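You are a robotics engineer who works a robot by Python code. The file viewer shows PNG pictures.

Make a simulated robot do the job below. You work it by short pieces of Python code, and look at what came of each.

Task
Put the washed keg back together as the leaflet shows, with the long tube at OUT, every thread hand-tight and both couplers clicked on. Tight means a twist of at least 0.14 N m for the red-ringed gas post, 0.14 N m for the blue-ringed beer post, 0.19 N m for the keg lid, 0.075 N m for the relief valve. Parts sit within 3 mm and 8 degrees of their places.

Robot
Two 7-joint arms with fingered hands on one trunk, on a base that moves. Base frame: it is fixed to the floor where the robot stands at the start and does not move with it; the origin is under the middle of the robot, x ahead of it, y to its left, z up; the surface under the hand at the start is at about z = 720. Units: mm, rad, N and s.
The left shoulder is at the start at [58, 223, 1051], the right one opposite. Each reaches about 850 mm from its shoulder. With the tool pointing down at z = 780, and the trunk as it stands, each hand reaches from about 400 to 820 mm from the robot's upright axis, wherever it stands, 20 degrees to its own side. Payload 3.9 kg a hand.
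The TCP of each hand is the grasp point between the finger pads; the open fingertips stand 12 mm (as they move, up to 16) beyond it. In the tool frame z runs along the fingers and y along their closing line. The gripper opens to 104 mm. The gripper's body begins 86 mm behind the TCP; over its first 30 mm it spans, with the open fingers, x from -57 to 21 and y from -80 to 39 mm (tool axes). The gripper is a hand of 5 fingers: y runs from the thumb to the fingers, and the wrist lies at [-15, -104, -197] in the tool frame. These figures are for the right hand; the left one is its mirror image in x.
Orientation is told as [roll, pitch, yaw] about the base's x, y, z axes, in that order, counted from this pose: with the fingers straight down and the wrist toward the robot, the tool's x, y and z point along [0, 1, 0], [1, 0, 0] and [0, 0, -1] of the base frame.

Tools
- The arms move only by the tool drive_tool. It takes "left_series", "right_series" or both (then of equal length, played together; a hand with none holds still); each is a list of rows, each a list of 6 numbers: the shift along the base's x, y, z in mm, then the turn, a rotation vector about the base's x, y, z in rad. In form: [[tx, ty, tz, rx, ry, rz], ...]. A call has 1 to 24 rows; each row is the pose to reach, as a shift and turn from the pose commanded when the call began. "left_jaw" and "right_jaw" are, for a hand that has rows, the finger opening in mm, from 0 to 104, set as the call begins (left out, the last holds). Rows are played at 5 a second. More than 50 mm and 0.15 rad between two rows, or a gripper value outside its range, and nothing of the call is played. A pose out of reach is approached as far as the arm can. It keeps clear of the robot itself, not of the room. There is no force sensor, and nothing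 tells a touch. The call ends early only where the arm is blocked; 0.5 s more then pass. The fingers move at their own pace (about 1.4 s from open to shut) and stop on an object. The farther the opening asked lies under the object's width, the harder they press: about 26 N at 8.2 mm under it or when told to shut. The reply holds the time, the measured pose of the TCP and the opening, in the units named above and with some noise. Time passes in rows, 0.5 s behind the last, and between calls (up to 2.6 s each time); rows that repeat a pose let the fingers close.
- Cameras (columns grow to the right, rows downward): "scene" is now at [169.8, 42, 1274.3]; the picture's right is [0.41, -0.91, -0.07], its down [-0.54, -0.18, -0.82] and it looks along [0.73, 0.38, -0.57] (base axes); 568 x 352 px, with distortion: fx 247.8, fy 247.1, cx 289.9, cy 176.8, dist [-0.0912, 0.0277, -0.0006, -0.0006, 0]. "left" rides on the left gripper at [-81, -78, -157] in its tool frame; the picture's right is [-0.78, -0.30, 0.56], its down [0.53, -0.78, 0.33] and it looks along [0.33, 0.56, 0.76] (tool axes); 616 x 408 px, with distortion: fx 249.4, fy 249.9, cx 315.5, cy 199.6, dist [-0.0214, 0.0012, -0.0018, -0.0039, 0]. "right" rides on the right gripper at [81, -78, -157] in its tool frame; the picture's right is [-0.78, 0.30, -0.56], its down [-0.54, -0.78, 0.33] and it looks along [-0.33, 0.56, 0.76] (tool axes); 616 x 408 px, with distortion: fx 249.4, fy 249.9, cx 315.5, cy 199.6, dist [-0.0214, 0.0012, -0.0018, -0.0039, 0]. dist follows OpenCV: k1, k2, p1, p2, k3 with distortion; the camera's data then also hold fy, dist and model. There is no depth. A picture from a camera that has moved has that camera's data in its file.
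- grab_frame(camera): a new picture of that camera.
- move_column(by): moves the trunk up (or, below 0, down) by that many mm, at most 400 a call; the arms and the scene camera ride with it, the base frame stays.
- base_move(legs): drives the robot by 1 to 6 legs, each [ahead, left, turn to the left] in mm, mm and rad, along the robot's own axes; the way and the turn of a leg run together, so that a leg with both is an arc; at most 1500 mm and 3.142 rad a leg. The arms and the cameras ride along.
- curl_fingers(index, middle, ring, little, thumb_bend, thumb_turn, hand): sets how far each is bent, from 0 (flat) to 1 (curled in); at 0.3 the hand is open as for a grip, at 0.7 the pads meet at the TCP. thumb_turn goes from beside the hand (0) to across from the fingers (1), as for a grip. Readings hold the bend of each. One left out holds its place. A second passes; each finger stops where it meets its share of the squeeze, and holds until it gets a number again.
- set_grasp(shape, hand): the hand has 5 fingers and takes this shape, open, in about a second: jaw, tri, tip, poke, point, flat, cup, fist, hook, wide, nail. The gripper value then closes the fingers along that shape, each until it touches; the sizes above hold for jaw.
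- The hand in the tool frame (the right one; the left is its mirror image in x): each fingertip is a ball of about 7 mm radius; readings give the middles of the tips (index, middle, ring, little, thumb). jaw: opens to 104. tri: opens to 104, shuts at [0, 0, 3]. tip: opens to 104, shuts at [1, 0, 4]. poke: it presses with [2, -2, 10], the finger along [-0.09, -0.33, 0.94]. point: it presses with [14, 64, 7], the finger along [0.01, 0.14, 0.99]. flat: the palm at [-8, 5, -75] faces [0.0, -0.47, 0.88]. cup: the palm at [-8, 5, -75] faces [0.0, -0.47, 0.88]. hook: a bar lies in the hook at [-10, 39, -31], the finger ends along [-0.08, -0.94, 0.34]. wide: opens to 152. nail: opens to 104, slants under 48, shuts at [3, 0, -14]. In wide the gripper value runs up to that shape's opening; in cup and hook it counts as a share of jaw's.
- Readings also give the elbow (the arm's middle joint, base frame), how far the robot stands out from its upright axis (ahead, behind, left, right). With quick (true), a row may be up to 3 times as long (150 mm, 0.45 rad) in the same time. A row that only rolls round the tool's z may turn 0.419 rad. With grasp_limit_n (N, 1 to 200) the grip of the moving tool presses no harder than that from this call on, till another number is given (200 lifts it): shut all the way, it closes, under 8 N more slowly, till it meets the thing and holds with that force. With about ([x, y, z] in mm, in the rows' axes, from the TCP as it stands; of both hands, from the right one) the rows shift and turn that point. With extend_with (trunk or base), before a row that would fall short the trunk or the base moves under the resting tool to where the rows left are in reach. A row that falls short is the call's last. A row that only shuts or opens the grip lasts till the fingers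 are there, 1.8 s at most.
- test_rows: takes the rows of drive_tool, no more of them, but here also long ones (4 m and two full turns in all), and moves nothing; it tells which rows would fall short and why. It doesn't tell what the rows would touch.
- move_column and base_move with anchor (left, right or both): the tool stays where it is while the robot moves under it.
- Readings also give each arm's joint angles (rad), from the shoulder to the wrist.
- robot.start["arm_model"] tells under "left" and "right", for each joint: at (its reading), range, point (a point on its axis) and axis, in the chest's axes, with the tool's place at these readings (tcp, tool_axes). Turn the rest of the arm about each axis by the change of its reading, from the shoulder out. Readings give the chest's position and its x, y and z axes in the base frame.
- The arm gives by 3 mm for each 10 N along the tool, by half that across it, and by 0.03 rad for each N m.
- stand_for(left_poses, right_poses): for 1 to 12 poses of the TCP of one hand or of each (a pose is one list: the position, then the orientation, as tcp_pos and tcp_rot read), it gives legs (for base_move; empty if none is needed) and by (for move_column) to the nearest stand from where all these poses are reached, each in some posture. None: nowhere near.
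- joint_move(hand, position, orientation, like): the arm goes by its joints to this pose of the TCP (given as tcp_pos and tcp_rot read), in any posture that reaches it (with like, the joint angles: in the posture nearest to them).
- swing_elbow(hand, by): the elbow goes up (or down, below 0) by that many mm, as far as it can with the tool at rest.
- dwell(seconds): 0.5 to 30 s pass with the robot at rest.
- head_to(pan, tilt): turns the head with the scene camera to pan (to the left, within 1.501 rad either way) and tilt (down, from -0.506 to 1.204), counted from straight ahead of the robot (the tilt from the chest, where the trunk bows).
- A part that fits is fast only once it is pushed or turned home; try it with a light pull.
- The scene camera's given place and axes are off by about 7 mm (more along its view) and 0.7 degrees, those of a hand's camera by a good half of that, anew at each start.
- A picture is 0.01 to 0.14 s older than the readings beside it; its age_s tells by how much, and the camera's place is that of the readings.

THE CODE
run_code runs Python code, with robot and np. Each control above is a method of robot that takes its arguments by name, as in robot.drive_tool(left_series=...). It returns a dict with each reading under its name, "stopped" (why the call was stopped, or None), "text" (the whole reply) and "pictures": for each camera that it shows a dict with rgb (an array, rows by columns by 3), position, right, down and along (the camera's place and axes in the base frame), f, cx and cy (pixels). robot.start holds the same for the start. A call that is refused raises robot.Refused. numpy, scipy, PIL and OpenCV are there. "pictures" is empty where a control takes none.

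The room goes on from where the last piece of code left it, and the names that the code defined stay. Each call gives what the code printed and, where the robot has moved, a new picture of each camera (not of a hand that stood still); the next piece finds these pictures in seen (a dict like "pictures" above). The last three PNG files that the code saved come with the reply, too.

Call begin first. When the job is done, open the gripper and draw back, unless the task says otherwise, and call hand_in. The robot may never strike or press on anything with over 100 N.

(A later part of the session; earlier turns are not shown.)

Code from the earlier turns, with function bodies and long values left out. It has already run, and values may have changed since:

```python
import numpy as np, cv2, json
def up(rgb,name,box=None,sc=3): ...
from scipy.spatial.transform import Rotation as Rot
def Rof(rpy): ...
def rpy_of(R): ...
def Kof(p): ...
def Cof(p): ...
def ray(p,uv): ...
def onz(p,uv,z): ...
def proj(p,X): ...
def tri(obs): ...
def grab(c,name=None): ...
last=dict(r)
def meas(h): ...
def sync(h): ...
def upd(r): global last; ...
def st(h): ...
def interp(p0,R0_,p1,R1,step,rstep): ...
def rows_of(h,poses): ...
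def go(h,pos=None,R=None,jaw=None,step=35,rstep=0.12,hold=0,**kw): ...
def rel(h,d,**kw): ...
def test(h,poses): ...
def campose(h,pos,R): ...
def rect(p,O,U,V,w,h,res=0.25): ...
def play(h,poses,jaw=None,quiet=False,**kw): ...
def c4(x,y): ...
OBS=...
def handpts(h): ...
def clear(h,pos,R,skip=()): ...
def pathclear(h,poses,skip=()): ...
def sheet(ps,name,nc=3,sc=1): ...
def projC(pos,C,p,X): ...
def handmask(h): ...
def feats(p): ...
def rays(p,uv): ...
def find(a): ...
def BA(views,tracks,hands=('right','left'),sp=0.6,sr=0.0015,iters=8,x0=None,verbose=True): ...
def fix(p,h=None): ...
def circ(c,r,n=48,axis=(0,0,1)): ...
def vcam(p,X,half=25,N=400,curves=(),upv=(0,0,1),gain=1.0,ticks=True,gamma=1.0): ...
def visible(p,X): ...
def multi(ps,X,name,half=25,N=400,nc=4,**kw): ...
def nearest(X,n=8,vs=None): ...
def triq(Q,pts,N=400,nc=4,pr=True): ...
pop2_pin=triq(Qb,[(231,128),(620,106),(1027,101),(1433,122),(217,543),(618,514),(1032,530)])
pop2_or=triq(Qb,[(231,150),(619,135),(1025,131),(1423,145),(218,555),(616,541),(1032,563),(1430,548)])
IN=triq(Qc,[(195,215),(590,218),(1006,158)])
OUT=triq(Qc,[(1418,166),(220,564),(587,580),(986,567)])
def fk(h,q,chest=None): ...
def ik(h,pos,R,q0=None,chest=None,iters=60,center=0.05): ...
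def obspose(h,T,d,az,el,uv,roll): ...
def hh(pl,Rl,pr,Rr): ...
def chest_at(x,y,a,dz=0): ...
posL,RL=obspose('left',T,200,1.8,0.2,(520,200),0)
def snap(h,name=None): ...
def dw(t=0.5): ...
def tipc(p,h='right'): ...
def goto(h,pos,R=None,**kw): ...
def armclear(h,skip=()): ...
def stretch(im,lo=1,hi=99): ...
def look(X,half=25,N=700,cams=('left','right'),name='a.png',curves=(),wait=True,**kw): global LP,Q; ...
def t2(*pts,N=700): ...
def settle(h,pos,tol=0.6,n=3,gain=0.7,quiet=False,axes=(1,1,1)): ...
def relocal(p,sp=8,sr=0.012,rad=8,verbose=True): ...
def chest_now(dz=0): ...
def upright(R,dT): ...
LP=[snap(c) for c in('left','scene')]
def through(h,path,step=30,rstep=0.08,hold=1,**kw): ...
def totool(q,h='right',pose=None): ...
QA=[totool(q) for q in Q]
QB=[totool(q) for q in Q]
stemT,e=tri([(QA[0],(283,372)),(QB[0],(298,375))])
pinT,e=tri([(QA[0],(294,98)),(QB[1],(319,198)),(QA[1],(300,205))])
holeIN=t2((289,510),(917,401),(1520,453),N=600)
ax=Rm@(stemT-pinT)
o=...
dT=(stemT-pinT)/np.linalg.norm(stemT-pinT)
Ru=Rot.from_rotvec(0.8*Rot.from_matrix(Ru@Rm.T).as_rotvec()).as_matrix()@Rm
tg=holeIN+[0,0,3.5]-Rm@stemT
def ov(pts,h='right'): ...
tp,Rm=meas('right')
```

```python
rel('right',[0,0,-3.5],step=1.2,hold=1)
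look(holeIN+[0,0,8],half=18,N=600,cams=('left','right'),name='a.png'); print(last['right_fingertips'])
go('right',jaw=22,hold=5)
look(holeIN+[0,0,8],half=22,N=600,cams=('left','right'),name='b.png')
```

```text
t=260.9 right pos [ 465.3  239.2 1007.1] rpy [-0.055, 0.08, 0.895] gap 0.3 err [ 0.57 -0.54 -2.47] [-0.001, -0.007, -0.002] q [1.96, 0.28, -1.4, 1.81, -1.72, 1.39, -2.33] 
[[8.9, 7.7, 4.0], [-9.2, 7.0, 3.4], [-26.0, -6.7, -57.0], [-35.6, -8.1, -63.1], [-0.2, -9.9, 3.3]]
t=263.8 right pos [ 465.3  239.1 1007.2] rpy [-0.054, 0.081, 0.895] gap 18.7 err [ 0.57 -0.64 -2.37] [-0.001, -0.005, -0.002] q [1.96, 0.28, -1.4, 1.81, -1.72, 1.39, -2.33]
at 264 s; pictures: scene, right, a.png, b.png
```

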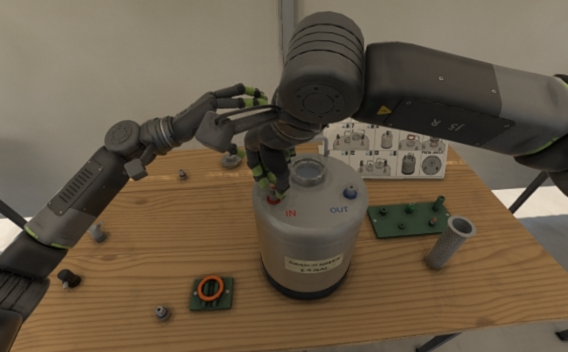

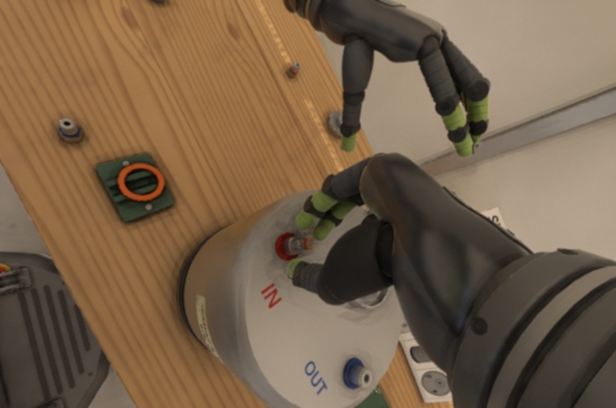

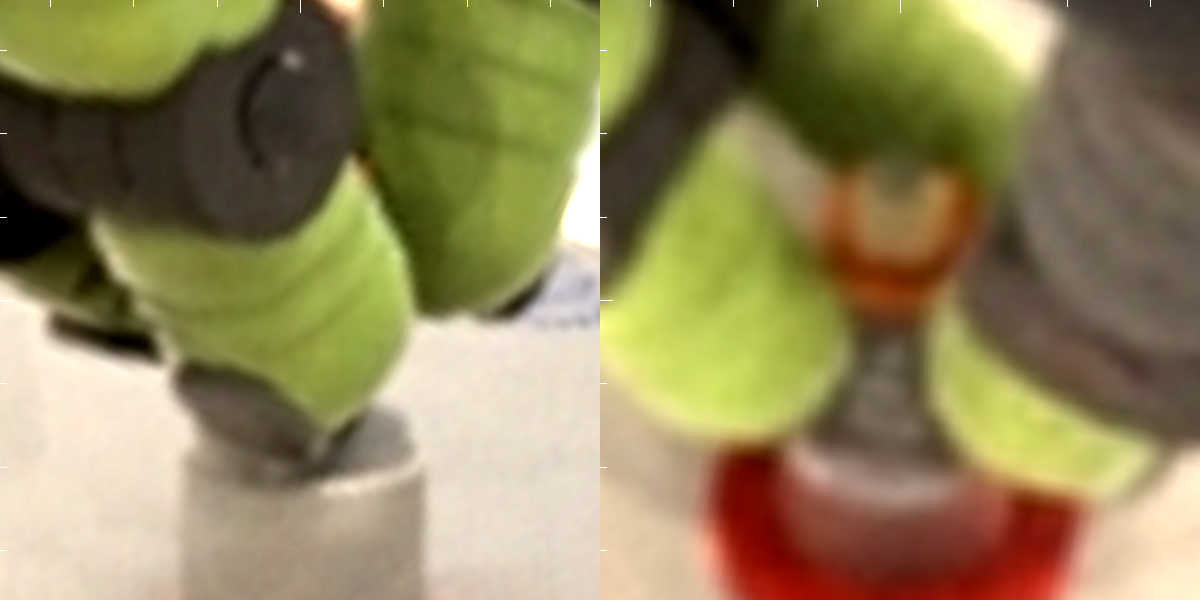

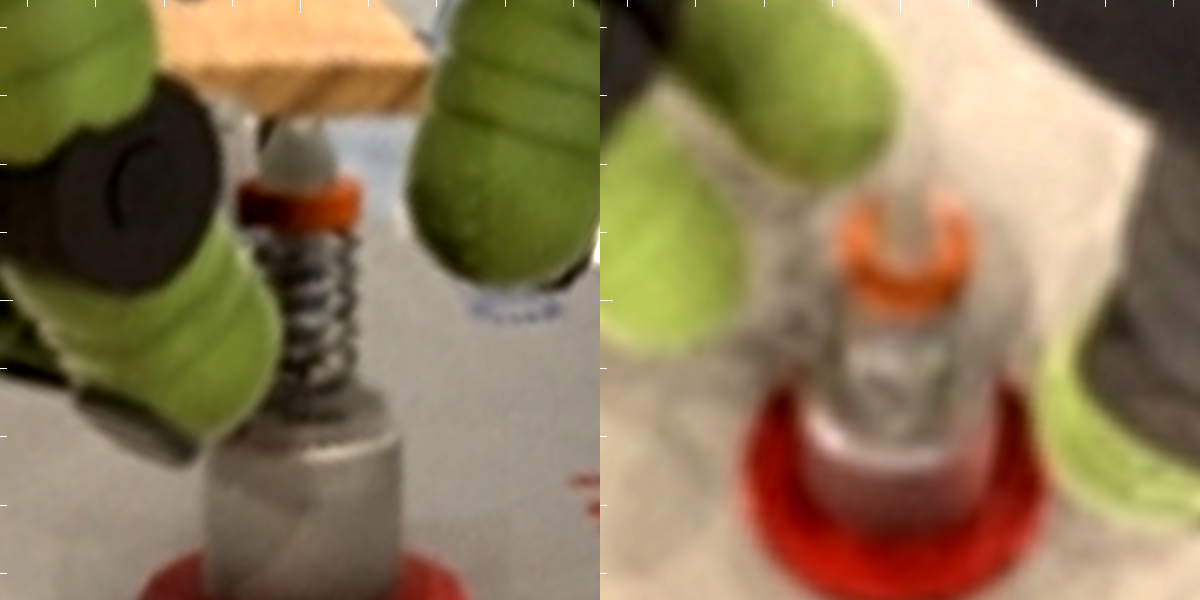

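```python
go('right',jaw=28,hold=2,quiet=True)
rel('right',[0,0,70],step=10)
OBS['popIN']=(466,241,6,1014); del OBS['pop1']
go('right',[600,-40,1090],[0,0.05,0.25])
T=OUT+[0,0,15]
for d in(230,260):
 for az in(2.0,2.2):
  for el in(0.22,):
   for uv in((520,200),(520,250)):
    for roll in(0.15,0.3,0.45):
        pos,R=obspose('left',T,d,az,el,uv,roll);c=clear('left',pos,R)
        if c[0]<15: continue
        k=min(hh(pos,R,OUT+[0,0,z],Rof([0,0,y])) for z in(15,60) for y in(0.1,0.5,0.9))
        if k<15: continue
        q,e,mg,eb=ik('left',pos,R,iters=40)
        if e<3: print(d,az,el,uv,roll,pos,rpy_of(R),c,round(k),q,round(mg,2))
```

```text
t=267.3 right pos [ 465.   239.9 1077.2] rpy [-0.054, 0.081, 0.895] gap 24.4 err [ 0.27  0.16 -2.37] [-0.001, -0.005, -0.002] q [2.08, 0.25, -1.33, 1.69, -1.58, 1.46, -2.41] 
t=270.3 right pos [ 598.8  -38.9 1087.4] rpy [-0.005, 0.051, 0.242] gap 24.4 err [-1.2  1.1 -2.6] [-0.005, -0.0, -0.008] q [2.08, 0.86, -1.36, 1.71, -1.68, 1.59, -2.4] 
230 2.0 0.22 (520, 250) 0.3 [ 566.16  211.9  1099.58] [ 0.64 -1.2  -1.63] (20.4, 'handle1') 29 [ 0.86  0.29 -0.22  1.81  1.77 -0.84 -0.94] 0.69
230 2.0 0.22 (520, 250) 0.45 [ 555.66  203.97 1112.26] [ 0.93 -1.11 -1.93] (33.7, 'handle2') 22 [ 0.89  0.26 -0.2   1.8   1.81 -0.92 -1.07] 0.66
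230 2.2 0.22 (520, 200) 0.45 [ 550.95  230.63 1095.74] [ 0.79 -1.05 -1.47] (24.5, 'handle1') 27 [ 1.68  1.01 -1.5   2.08  1.93  0.21 -0.74] 0.43
230 2.2 0.22 (520, 250) 0.15 [ 553.08  230.69 1085.17] [ 0.23 -1.24 -1.01] (16.8, 'keg') 40 [ 1.35  0.97 -1.2   2.06  1.81  0.18 -0.48] 0.46
230 2.2 0.22 (520, 250) 0.3 [ 546.27  221.75 1099.58] [ 0.64 -1.2  -1.43] (31.5, 'handle1') 29 [ 0.96  0.73 -0.62  2.05  1.63 -0.24 -0.61] 0.47
230 2.2 0.22 (520, 250) 0.45 [ 537.55  211.89 1112.26] [ 0.93 -1.11 -1.73] (43.0, 'handle1') 23 [ 0.9   0.6  -0.46  2.04  1.67 -0.44 -0.82] 0.47
260 2.0 0.22 (520, 200) 0.45 [ 560.33  246.3  1102.29] [ 0.79 -1.05 -1.67] (21.7, 'handle1') 44 [ 0.89  0.43 -0.22  1.87  1.75 -0.84 -0.95] 0.65
260 2.0 0.22 (520, 250) 0.3 [ 553.98  238.52 1106.12] [ 0.64 -1.2  -1.63] (24.1, 'handle1') 46 [ 0.85  0.31 -0.13  1.83  1.79 -0.91 -0.92] 0.68
260 2.0 0.22 (520, 250) 0.45 [ 543.48  230.59 1118.81] [ 0.93 -1.11 -1.93] (38.1, 'handle1') 41 [ 0.88  0.28 -0.12  1.83  1.83 -0.98 -1.04] 0.68
260 2.2 0.22 (520, 200) 0.3 [ 539.71  263.   1086.61] [ 0.5  -1.1  -1.19] (21.3, 'keg') 56 [ 1.67  1.12 -1.51  2.13  1.96  0.21 -0.63] 0.38
260 2.2 0.22 (520, 200) 0.45 [ 533.72  254.3  1102.29] [ 0.79 -1.05 -1.47] (38.7, 'keg') 44 [ 1.54  1.1  -1.31  2.13  1.76  0.11 -0.58] 0.39
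260 2.2 0.22 (520, 250) 0.15 [ 535.85  254.36 1091.71] [ 0.23 -1.24 -1.01] (23.3, 'keg') 58 [ 1.02  0.94 -0.76  2.1   1.59 -0.05 -0.34] 0.41
260 2.2 0.22 (520, 250) 0.3 [ 529.04  245.42 1106.12] [ 0.64 -1.2  -1.43] (38.6, 'keg') 48 [ 0.85  0.72 -0.43  2.09  1.67 -0.36 -0.64] 0.42
260 2.2 0.22 (520, 250) 0.45 [ 520.32  235.56 1118.81] [ 0.93 -1.11 -1.73] (53.5, 'keg') 30 [ 0.84  0.61 -0.33  2.09  1.7  -0.52 -0.82] 0.42
at 270 s; pictures: scene, right
```

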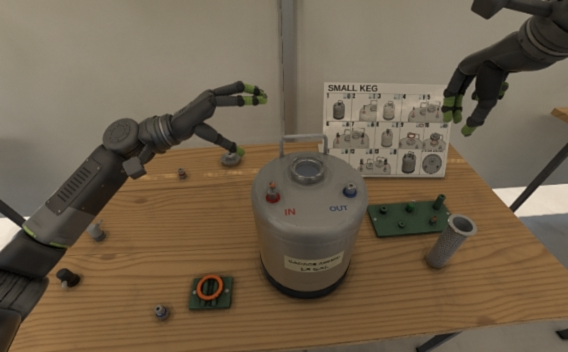

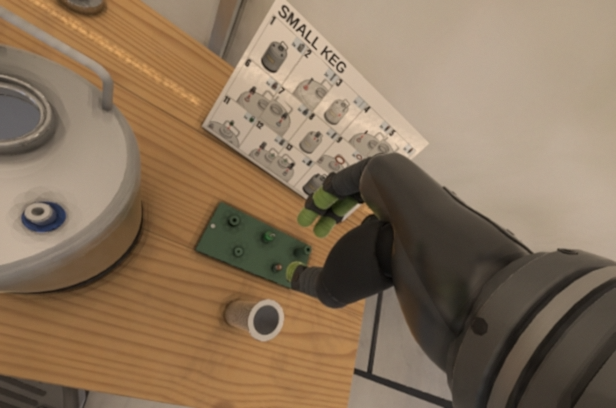

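```python
posL2,RL2=obspose('left',T,260,2.12,0.22,(520,250),0.32)
path=[(posL+[-10,10,70],RL),(posL2,RL2)]
print(pathclear('left',path)); test('left',path)
through('left',path)
Rg=Rof([0,0.07,0.25])
path=[([688,-137,960],Rg),(pop2_or+[-2,-0.5,36],Rg)]
print(pathclear('right',path+[(pop2_or,Rg)],skip=('pop2',))); test('right',path+[(pop2_or,Rg)])
for p_,R_ in path: go('right',p_,R_,jaw=26,hold=1); print(armclear('right'))
dw(); pa=snap('right'); ps=snap('scene')
Q=multi([pa],pop2_or-[0,0,8],'a.png',half=25,N=600,gamma=0.7,curves=[circ(pop2_or,5.2,24),pop2_pin[None]])
Q=multi([ps,snap('left')],[600,-130,880],'b.png',half=150,N=600,gamma=0.7)
```

```text
[(41.1, 'keg'), (38.1, 'handle1')]
every row is in reach
left fingertips at the last pose, as now bent (base frame): [[535.0, 215.0, 1159.0], [549.0, 224.0, 1163.0], [559.0, 237.0, 1169.0], [558.0, 261.0, 1175.0], [538.0, 263.0, 1052.0]]
t=272.9 left pos [ 538.5  242.5 1105.9] rpy [0.686, -1.192, -1.562] gap 103.4 err [ 0.47  0.42 -2.02] [-0.002, -0.001, -0.004] q [0.96, 0.78, -0.57, 2.0, 2.19, -0.34, -1.1] 
[(82.9, 'filter'), (-7.1, 'sock'), (-14.0, 'sock')]
every row is in reach
right fingertips at the last pose, as now bent (base frame): [[708.0, -122.0, 745.0], [712.0, -139.0, 745.0], [693.0, -161.0, 807.0], [695.0, -172.0, 813.0], [668.0, -141.0, 749.0]]
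t=274.8 right pos [ 688.  -138.1  957.9] rpy [-0.002, 0.066, 0.245] gap 23.3 err [ 0.  -1.1 -2.1] [-0.001, -0.004, -0.005] q [1.81, 0.99, -1.42, 1.48, -1.77, 1.27, -2.73] 
(222, 'filter')
t=276.4 right pos [ 688.2 -135.1  786.3] rpy [-0.002, 0.066, 0.244] gap 23.3 err [ 0.47  1.24 -2.83] [-0.001, -0.004, -0.006] q [1.52, 0.99, -1.54, 1.49, -1.94, 0.91, -2.63] 
(62, 'filter')
at 277 s; pictures: scene, right, left, a.png, b.png
```

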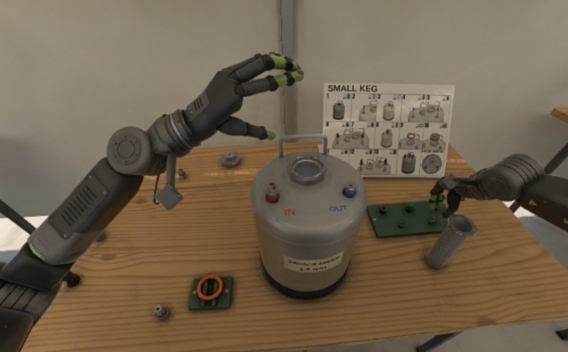

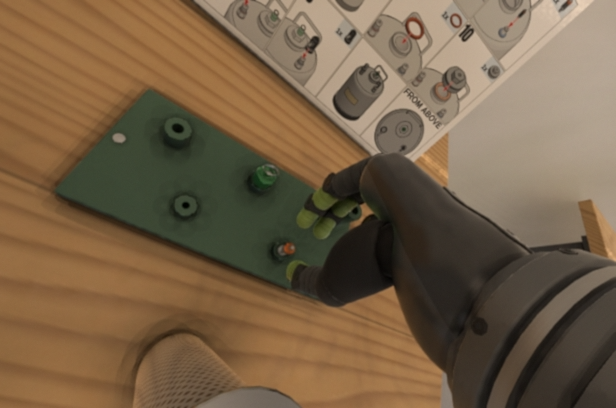

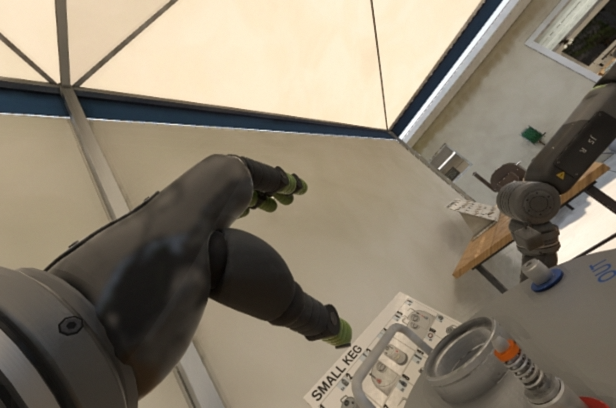

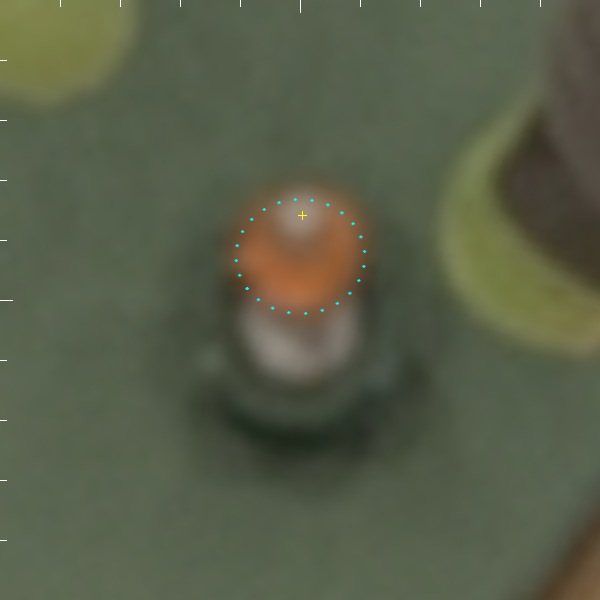

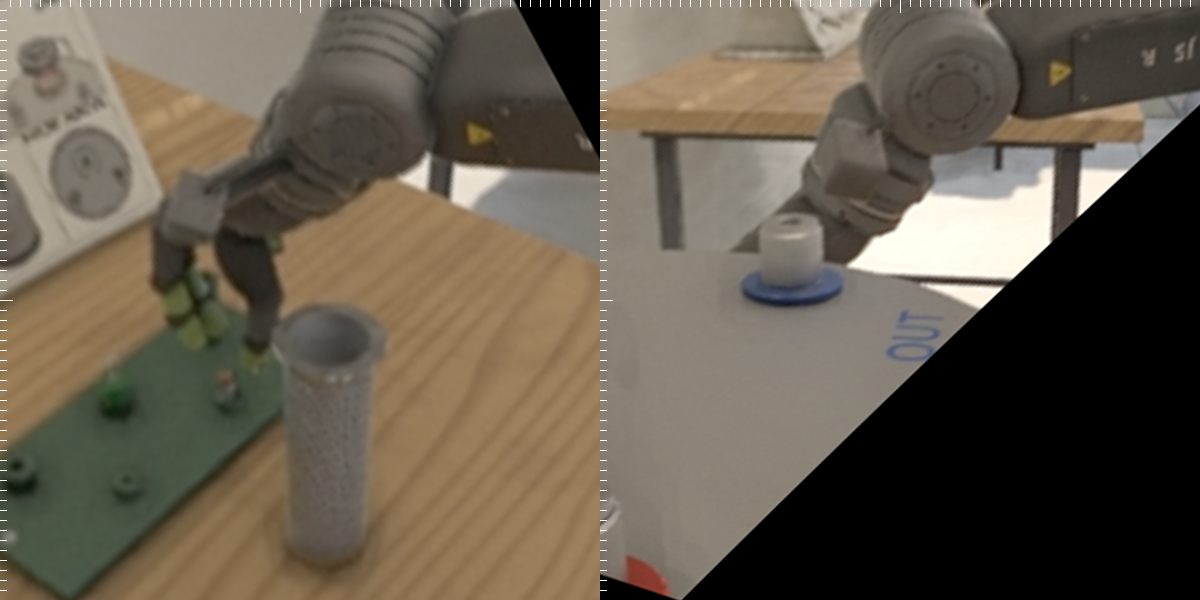

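```python
g=np.array([689.9,-135.8,750.0])-Rg@np.array([0,2.4,3.5])
goto('right',g+[0,0,12],Rg,step=8,hold=1); settle('right',g+[0,0,12],n=2); print(armclear('right'))
goto('right',g,Rg,step=4,hold=1); settle('right',g,n=2); print(armclear('right'))
dw();p0=snap('right')
go('right',jaw=14,hold=3,grasp_limit_n=3); p1=snap('right');print(last['right_fingertips'])
sheet([vcam(p,pop2_or,25,600,curves=[circ(pop2_or,5.5,24)],gamma=0.7)[0] for p in(p0,p1)]+[vcam(snap('scene'),[600,-130,850],130,600,gamma=0.7)[0]],'a.png',3)
```

```text
t=278.3 right pos [ 689.  -137.6  767.8] rpy [-0.001, 0.071, 0.254] gap 23.3 err [ 1.85 -0.32 -1.09] [-0.002, -0.001, -0.001] q [1.48, 0.98, -1.54, 1.47, -1.96, 0.87, -2.64] 
settled right [ 687.5 -136.7  765.3] res [-0.32 -0.37 -0.36] [-0.001, 0.071, 0.254]
(42, 'filter')
t=280.4 right pos [ 687.7 -135.3  754. ] rpy [-0.002, 0.071, 0.245] gap 23.3 err [ 0.91  0.25 -1.93] [-0.004, -0.001, -0.006] q [1.46, 0.97, -1.55, 1.46, -1.98, 0.85, -2.61] 
settled right [ 686.8 -136.6  752.7] res [-1.02 -0.27 -0.96] [-0.002, 0.069, 0.245]
(32, 'filter')
t=283.5 right pos [ 687.3 -137.4  753.8] rpy [-0.002, 0.071, 0.245] gap 13.5 err [ 0.35 -0.61 -1.86] [-0.004, -0.001, -0.006] q [1.46, 0.98, -1.55, 1.46, -1.98, 0.85, -2.61] 
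[[9.3, 13.7, 4.2], [-8.6, 13.7, 4.0], [-25.1, -6.9, -55.2], [-35.8, -8.5, -62.1], [0.6, -14.9, 3.0]]
at 284 s; pictures: scene, right, a.png
```

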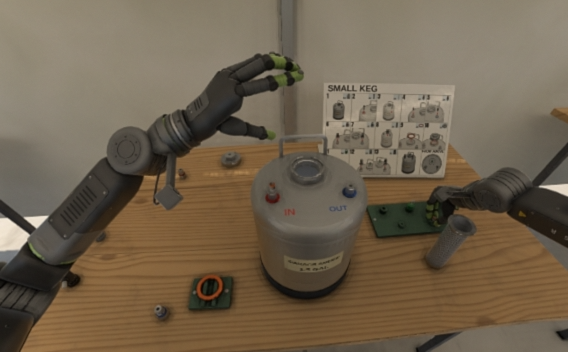

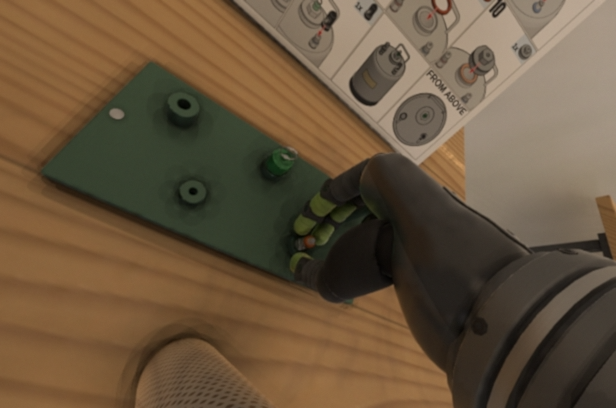

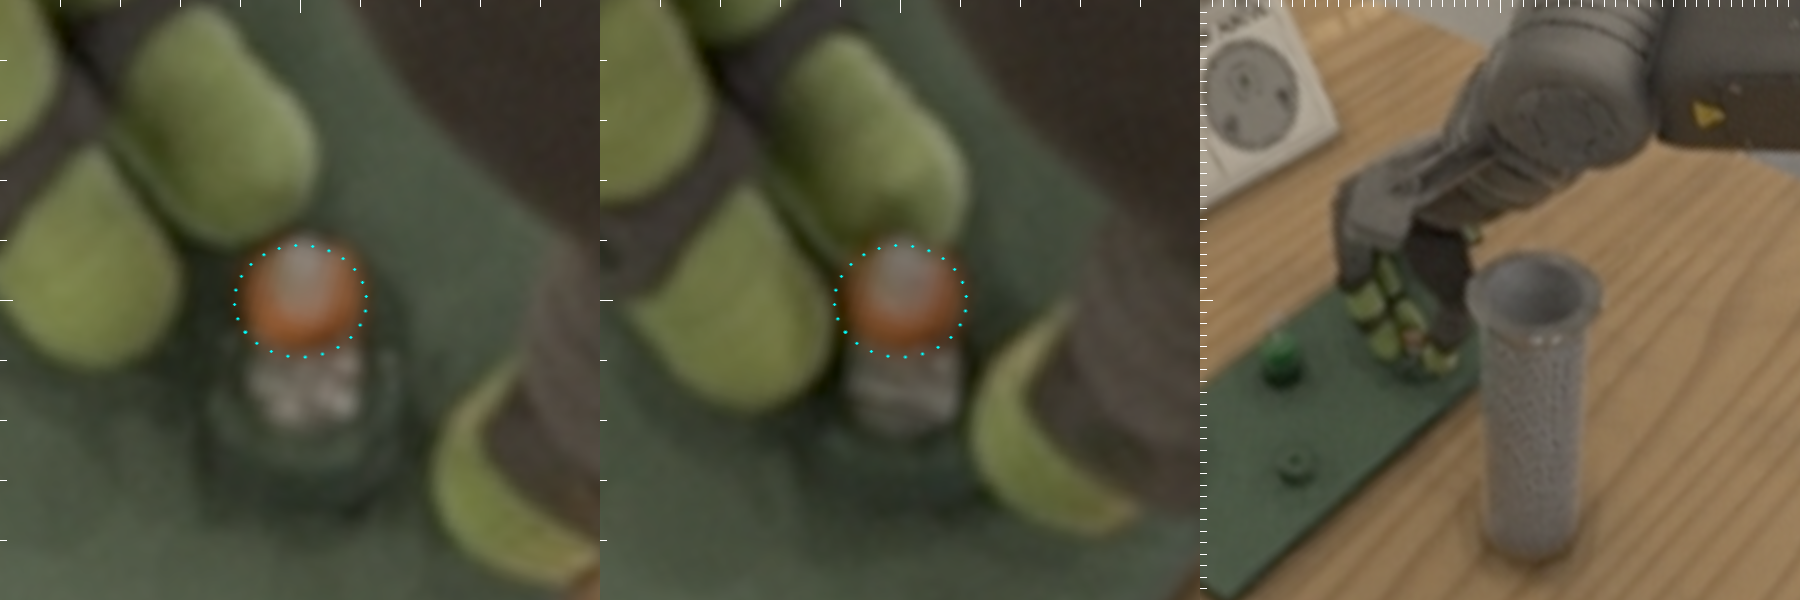

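```python
go('right',jaw=3,hold=7,grasp_limit_n=3); print(last['right_fingertips'])
dw(); p0=snap('right')
rel('right',[0,0,5],step=2,hold=1); dw(2); p1=snap('right');print(last['right_fingertips'])
rel('right',[0,0,20],step=3,hold=1); dw(1); p2=snap('right');print(last['right_fingertips'])
sheet([vcam(p,p['tcp']-[0,0,8],25,600,gamma=0.7)[0] for p in(p0,p1,p2)],'a.png',3)
```

```text
t=285.7 right pos [ 687.3 -137.4  753.7] rpy [-0.002, 0.071, 0.245] gap 5.6 err [ 0.35 -0.61 -1.96] [-0.004, -0.001, -0.006] q [1.46, 0.98, -1.55, 1.46, -1.98, 0.85, -2.61] 
[[9.3, 8.2, 3.7], [-9.6, 7.9, 2.5], [-25.7, -5.9, -60.2], [-36.9, -7.1, -66.2], [0.2, -8.2, 1.9]]
t=287.4 right pos [ 687.8 -136.7  758.1] rpy [0.0, 0.071, 0.245] gap 5.7 err [ 0.85  0.09 -2.56] [-0.002, -0.0, -0.006] q [1.47, 0.98, -1.54, 1.47, -1.97, 0.86, -2.62] 
[[9.3, 8.2, 3.7], [-9.6, 7.9, 2.5], [-25.7, -5.9, -60.2], [-36.9, -7.1, -66.2], [0.3, -8.0, 2.0]]
t=291.2 right pos [ 688.2 -137.5  777.7] rpy [-0.002, 0.069, 0.245] gap 5.5 err [ 1.25 -0.71 -2.96] [-0.003, -0.003, -0.006] q [1.5, 0.99, -1.53, 1.48, -1.95, 0.9, -2.63] 
[[8.2, 9.2, 3.0], [-8.7, 8.0, 3.4], [-25.7, -5.9, -60.2], [-36.9, -7.1, -66.2], [0.3, -8.0, 2.0]]
at 292 s; pictures: scene, right, a.png
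```

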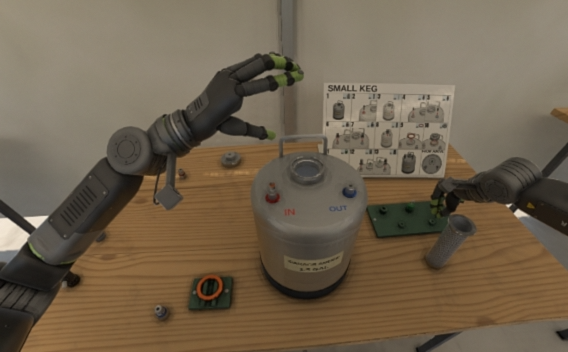

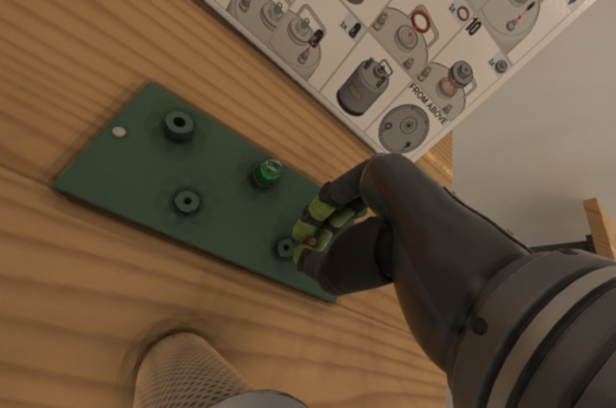

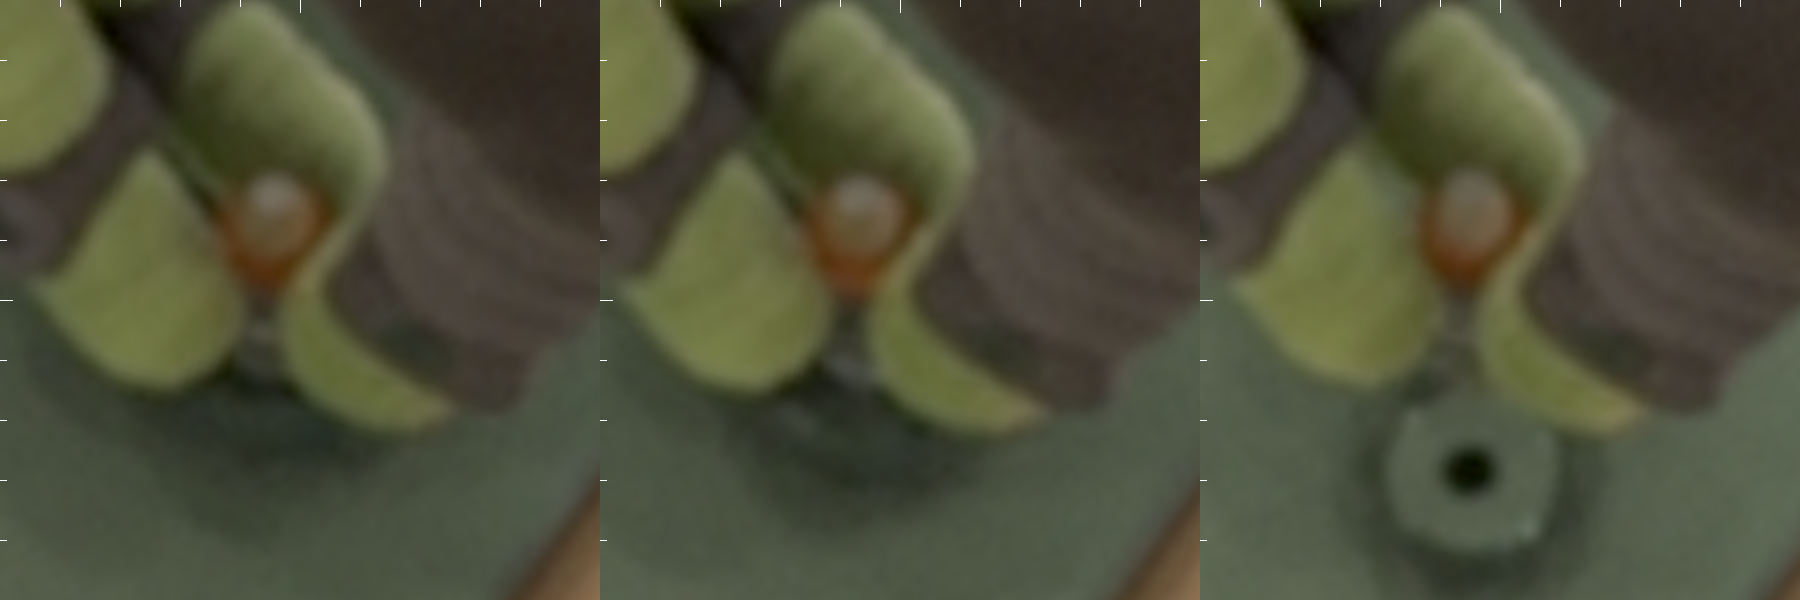

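```python
Ri=Rof([0,0.06,0.25]); Rj=Rot.from_euler('z',0.75).as_matrix()@Ri
print(hh(*meas('left'),OUT+[0,0,45],Ri),hh(*meas('left'),OUT+[0,0,45],Rj),hh(*meas('left'),OUT+[0,0,15],Rj))
path=[([688,-137,930],Rg),([600,-20,1055],Ri),(OUT+[-2,-2,50],Ri),(OUT+[-2,-2,43],Ri)]
print(pathclear('right',path,skip=('pop2','sock'))); test('right',path+[(OUT+[0,0,15],Rj)])
through('right',path,hold=2)
look(OUT+[0,0,25],half=32,N=600,cams=('left','right','scene'),name='a.png'); print(last['right_fingertips'])
QA=[totool(q) for q in Q]
go('right',OUT+[-1,-3,43],Rj,rstep=0.08,hold=2)
look(OUT+[0,0,25],half=32,N=600,cams=('left','right','scene'),name='b.png'); print(last['right_fingertips'])
QB=[totool(q) for q in Q]
```

```text
67.62273586235851 51.919481742347784 68.7813509796157
[(17.5, 'filter'), (58.5, 'filter'), (22.4, 'keg'), (15.4, 'keg')]
every row is in reach
right fingertips at the last pose, as now bent (base frame): [[506.0, 130.0, 999.0], [519.0, 120.0, 998.0], [527.0, 102.0, 1063.0], [536.0, 96.0, 1069.0], [503.0, 111.0, 1001.0]]
t=297.7 right pos [ 507.4  117.3 1031.5] rpy [-0.004, 0.06, 0.244] gap 3.7 err [ 2.28  1.6  -1.45] [-0.004, -0.001, -0.006] q [2.06, 0.55, -1.41, 1.96, -1.74, 1.63, -1.84] 
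[[9.2, 8.3, 4.1], [-8.7, 8.0, 3.4], [-24.6, -6.8, -57.8], [-36.3, -8.3, -63.7], [0.4, -9.7, 2.7]]
t=300.8 right pos [ 506.1  115.1 1031.5] rpy [-0.003, 0.059, 0.996] gap 3.7 err [-0.02  0.4  -1.45] [-0.001, -0.003, -0.004] q [1.92, 0.66, -1.29, 1.88, -1.52, 1.37, -2.71] 
[[9.2, 8.3, 4.1], [-8.7, 8.0, 3.4], [-24.6, -6.8, -57.8], [-36.3, -8.3, -63.7], [0.4, -9.7, 2.7]]
at 301 s; pictures: scene, right, a.png, b.png
```

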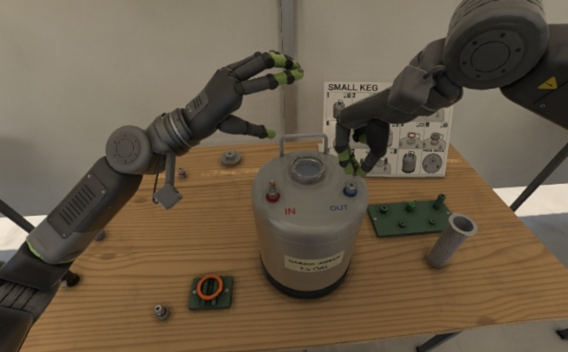

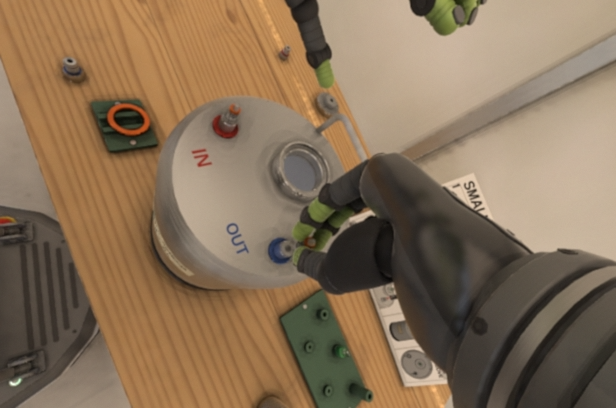

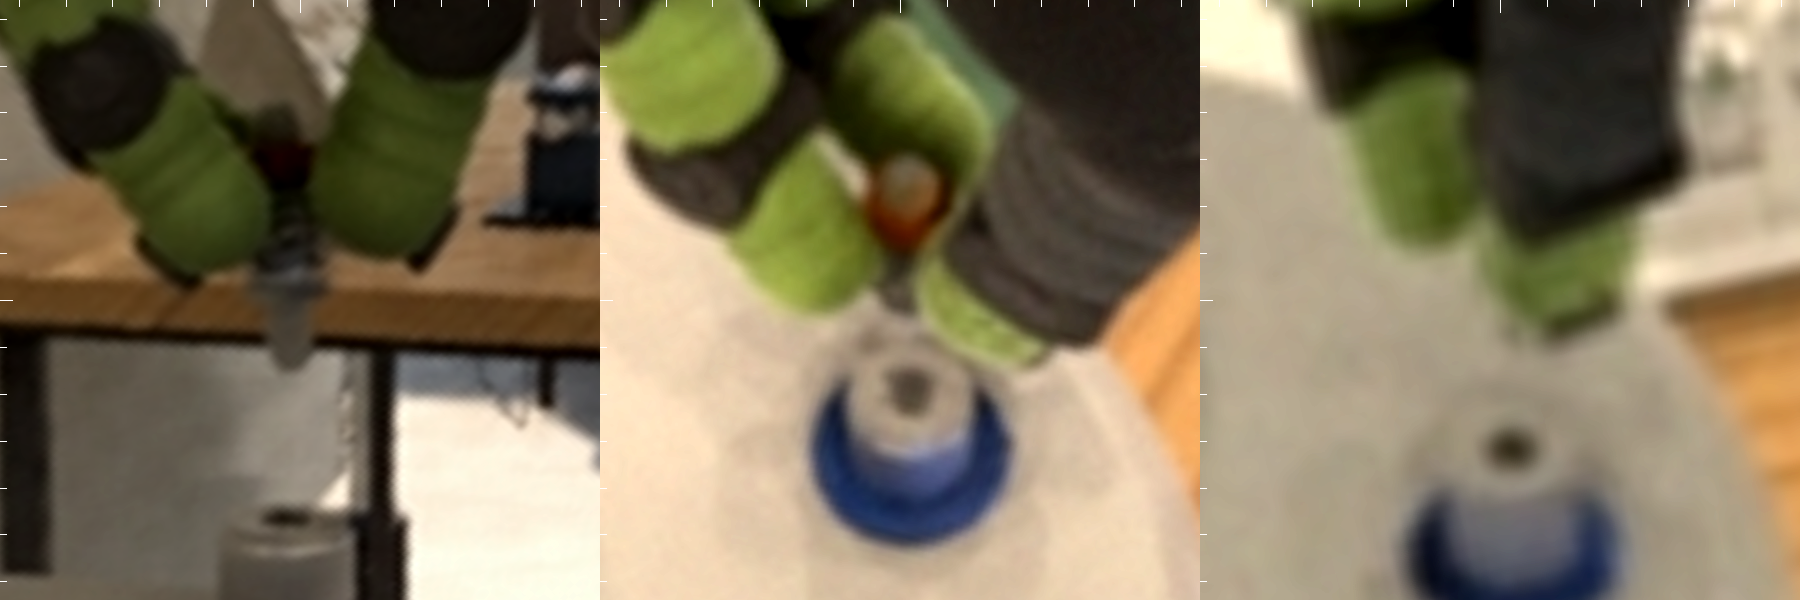

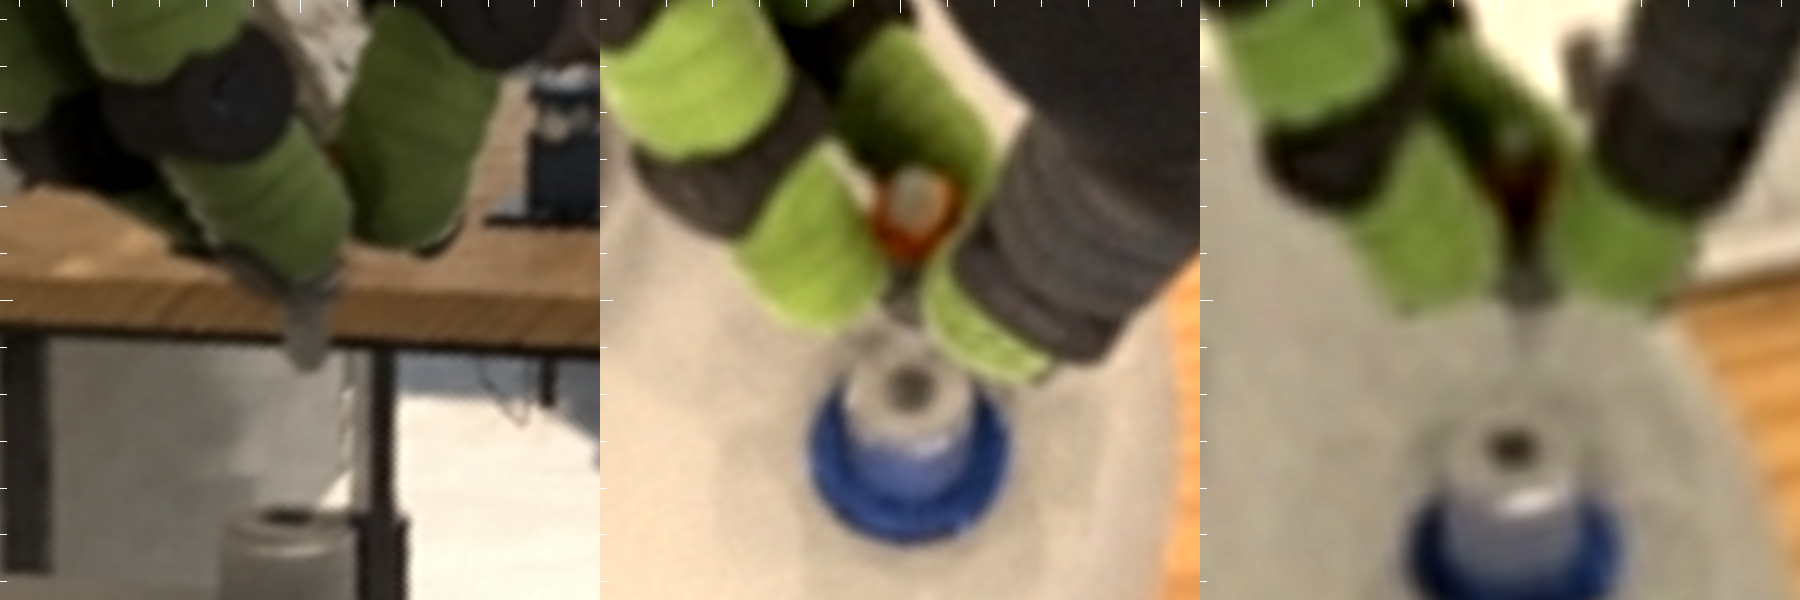

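```python
stemT,e=tri([(QA[0],(290,369)),(QB[0],(306,371)),(QB[2],(325,357))]);print('stem',stemT,e)
pinT,e=tri([(QA[0],(276,107)),(QB[1],(314,184)),(QA[1],(305,172)),(QB[2],(315,142))]);print('pin',pinT,e)
holeOUT=t2((287,518),(911,387),(1510,448),N=600)
tp,Rm=meas('right'); print('stem world',tp+Rm@stemT,'pin world',tp+Rm@pinT)
dT=(stemT-pinT)/np.linalg.norm(stemT-pinT);print(Rm@dT)
Ru=upright(Rm,dT); Ru=Rot.from_rotvec(0.6*Rot.from_matrix(Ru@Rm.T).as_rotvec()).as_matrix()@Rm
tg=holeOUT+[0,0,4]-Ru@stemT
goto('right',tg+[0,0,6],Ru,step=3,rstep=0.02,hold=1)
tp,Rm=meas('right'); tg=holeOUT+[0,0,4]-Rm@stemT
goto('right',tg,step=3,hold=2)
look(holeOUT+[0,0,8],half=18,N=600,cams=('left','right','scene')); print(last['right_fingertips'])
tp,Rm=meas('right');print(tp+Rm@stemT-holeOUT)
```

```text
stem [-0.82  2.41 24.45] [0.5  0.14 0.61]
pin [-1.63  2.13 -3.8 ] [0.81 0.45 1.   0.2 ]
[509.66 116.6  990.58] [0.27 0.23 0.33]
stem world [ 507.6   115.45 1006.75] pin world [ 509.04  116.19 1034.97]
[-0.05 -0.03 -1.  ]
t=302.4 right pos [ 509.1  115.2 1024.7] rpy [-0.017, 0.028, 0.992] gap 3.7 err [ 1.67 -0.26 -2.02] [0.002, -0.001, -0.007] q [1.9, 0.68, -1.29, 1.92, -1.56, 1.34, -2.7] 
t=303.2 right pos [ 506.1  115.8 1019.7] rpy [-0.018, 0.028, 0.994] gap 3.7 err [ 0.09 -0.29 -1.4 ] [0.001, -0.002, -0.005] q [1.9, 0.68, -1.29, 1.93, -1.58, 1.33, -2.69] 
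[[9.2, 8.3, 4.1], [-8.7, 8.0, 3.4], [-24.6, -6.8, -57.8], [-36.3, -8.3, -63.7], [0.4, -9.7, 2.7]]
[-1.46 -0.14  4.63]
at 304 s; pictures: scene, right, a.png
```

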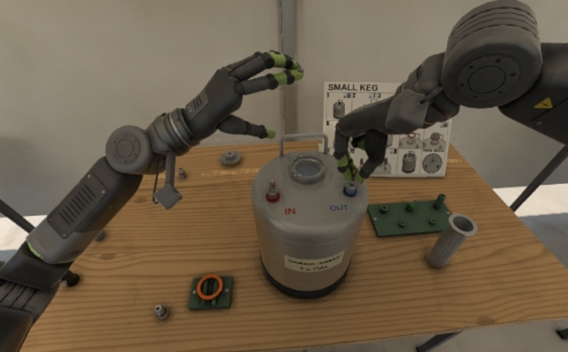

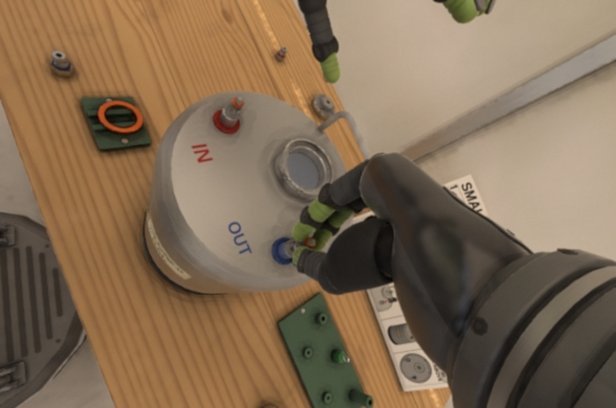

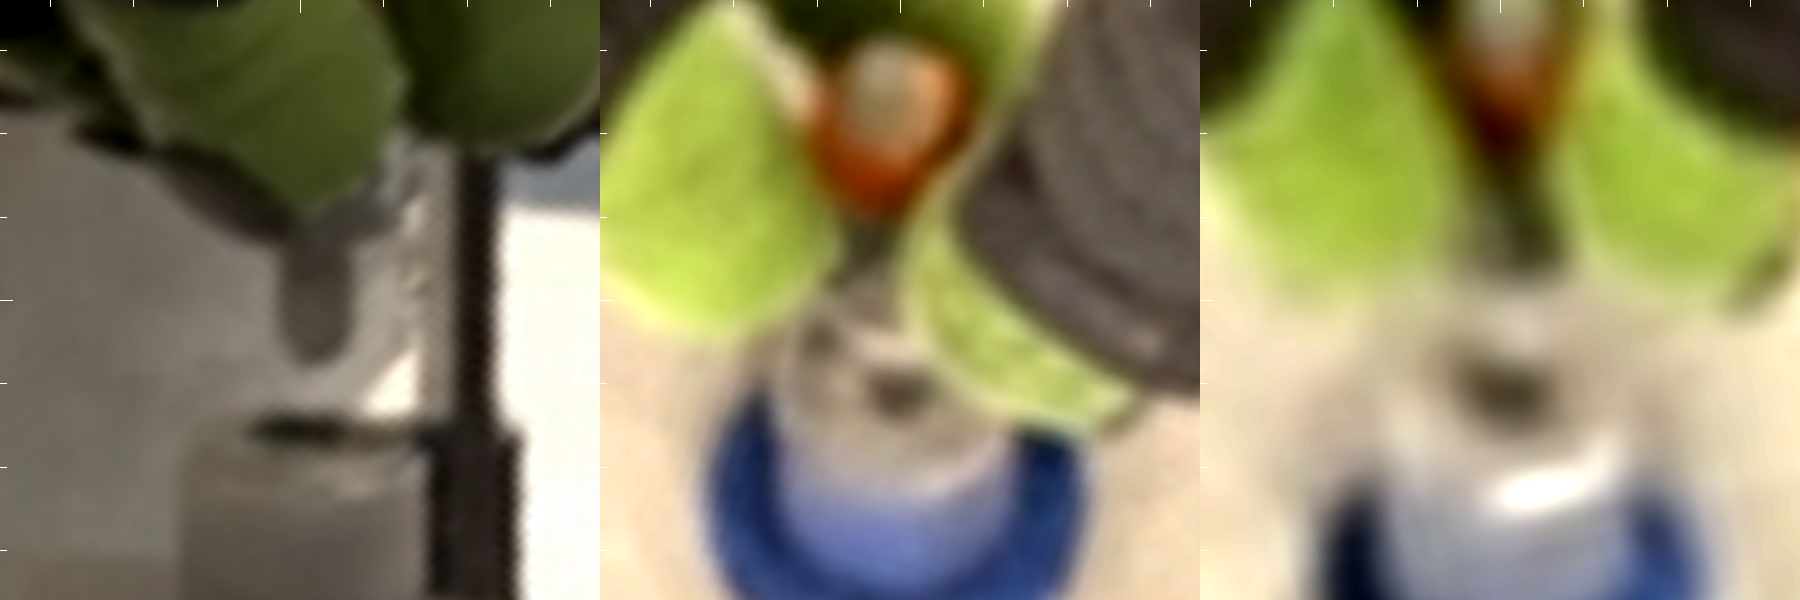

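```python
rel('right',[1.1,-0.3,-2.5],step=1.2,hold=2)
look(holeOUT+[0,0,8],half=18,N=600,cams=('left','right','scene')); print(last['right_fingertips'])
```

```text
t=304.8 right pos [ 507.4  114.8 1017. ] rpy [-0.018, 0.028, 0.994] gap 3.7 err [ 0.29 -0.99 -1.6 ] [0.001, -0.002, -0.005] q [1.89, 0.69, -1.3, 1.94, -1.58, 1.32, -2.69] 
[[9.2, 8.3, 4.1], [-8.7, 8.0, 3.4], [-24.6, -6.8, -57.8], [-36.3, -8.3, -63.7], [0.4, -9.7, 2.7]]
at 305 s; pictures: scene, a.png
```

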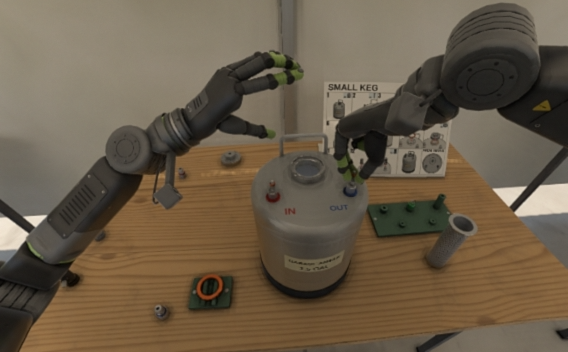

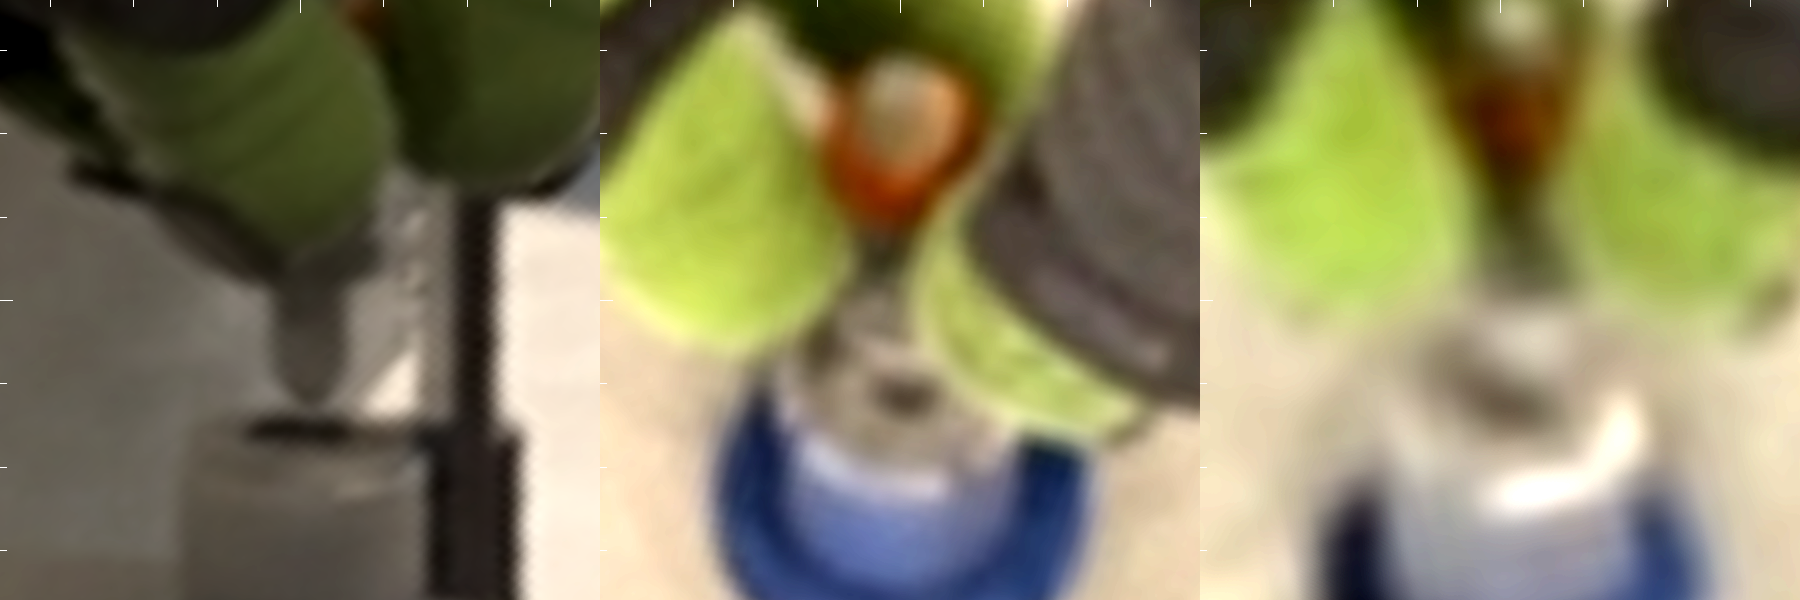

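```python
rel('right',[0.5,0.4,-6],step=1.2,hold=1)
look(holeOUT+[0,0,8],half=18,N=600,cams=('left','right','scene')); print(last['right_fingertips'])
```

```text
t=307.0 right pos [ 507.1  115.3 1010. ] rpy [-0.018, 0.028, 0.994] gap 3.7 err [-0.51 -0.89 -2.6 ] [0.001, -0.002, -0.005] q [1.88, 0.69, -1.3, 1.94, -1.59, 1.32, -2.69] 
[[9.2, 8.3, 4.1], [-8.7, 8.0, 3.4], [-24.6, -6.8, -57.8], [-36.3, -8.3, -63.7], [0.4, -9.7, 2.7]]
at 308 s; pictures: scene, right, a.png
```

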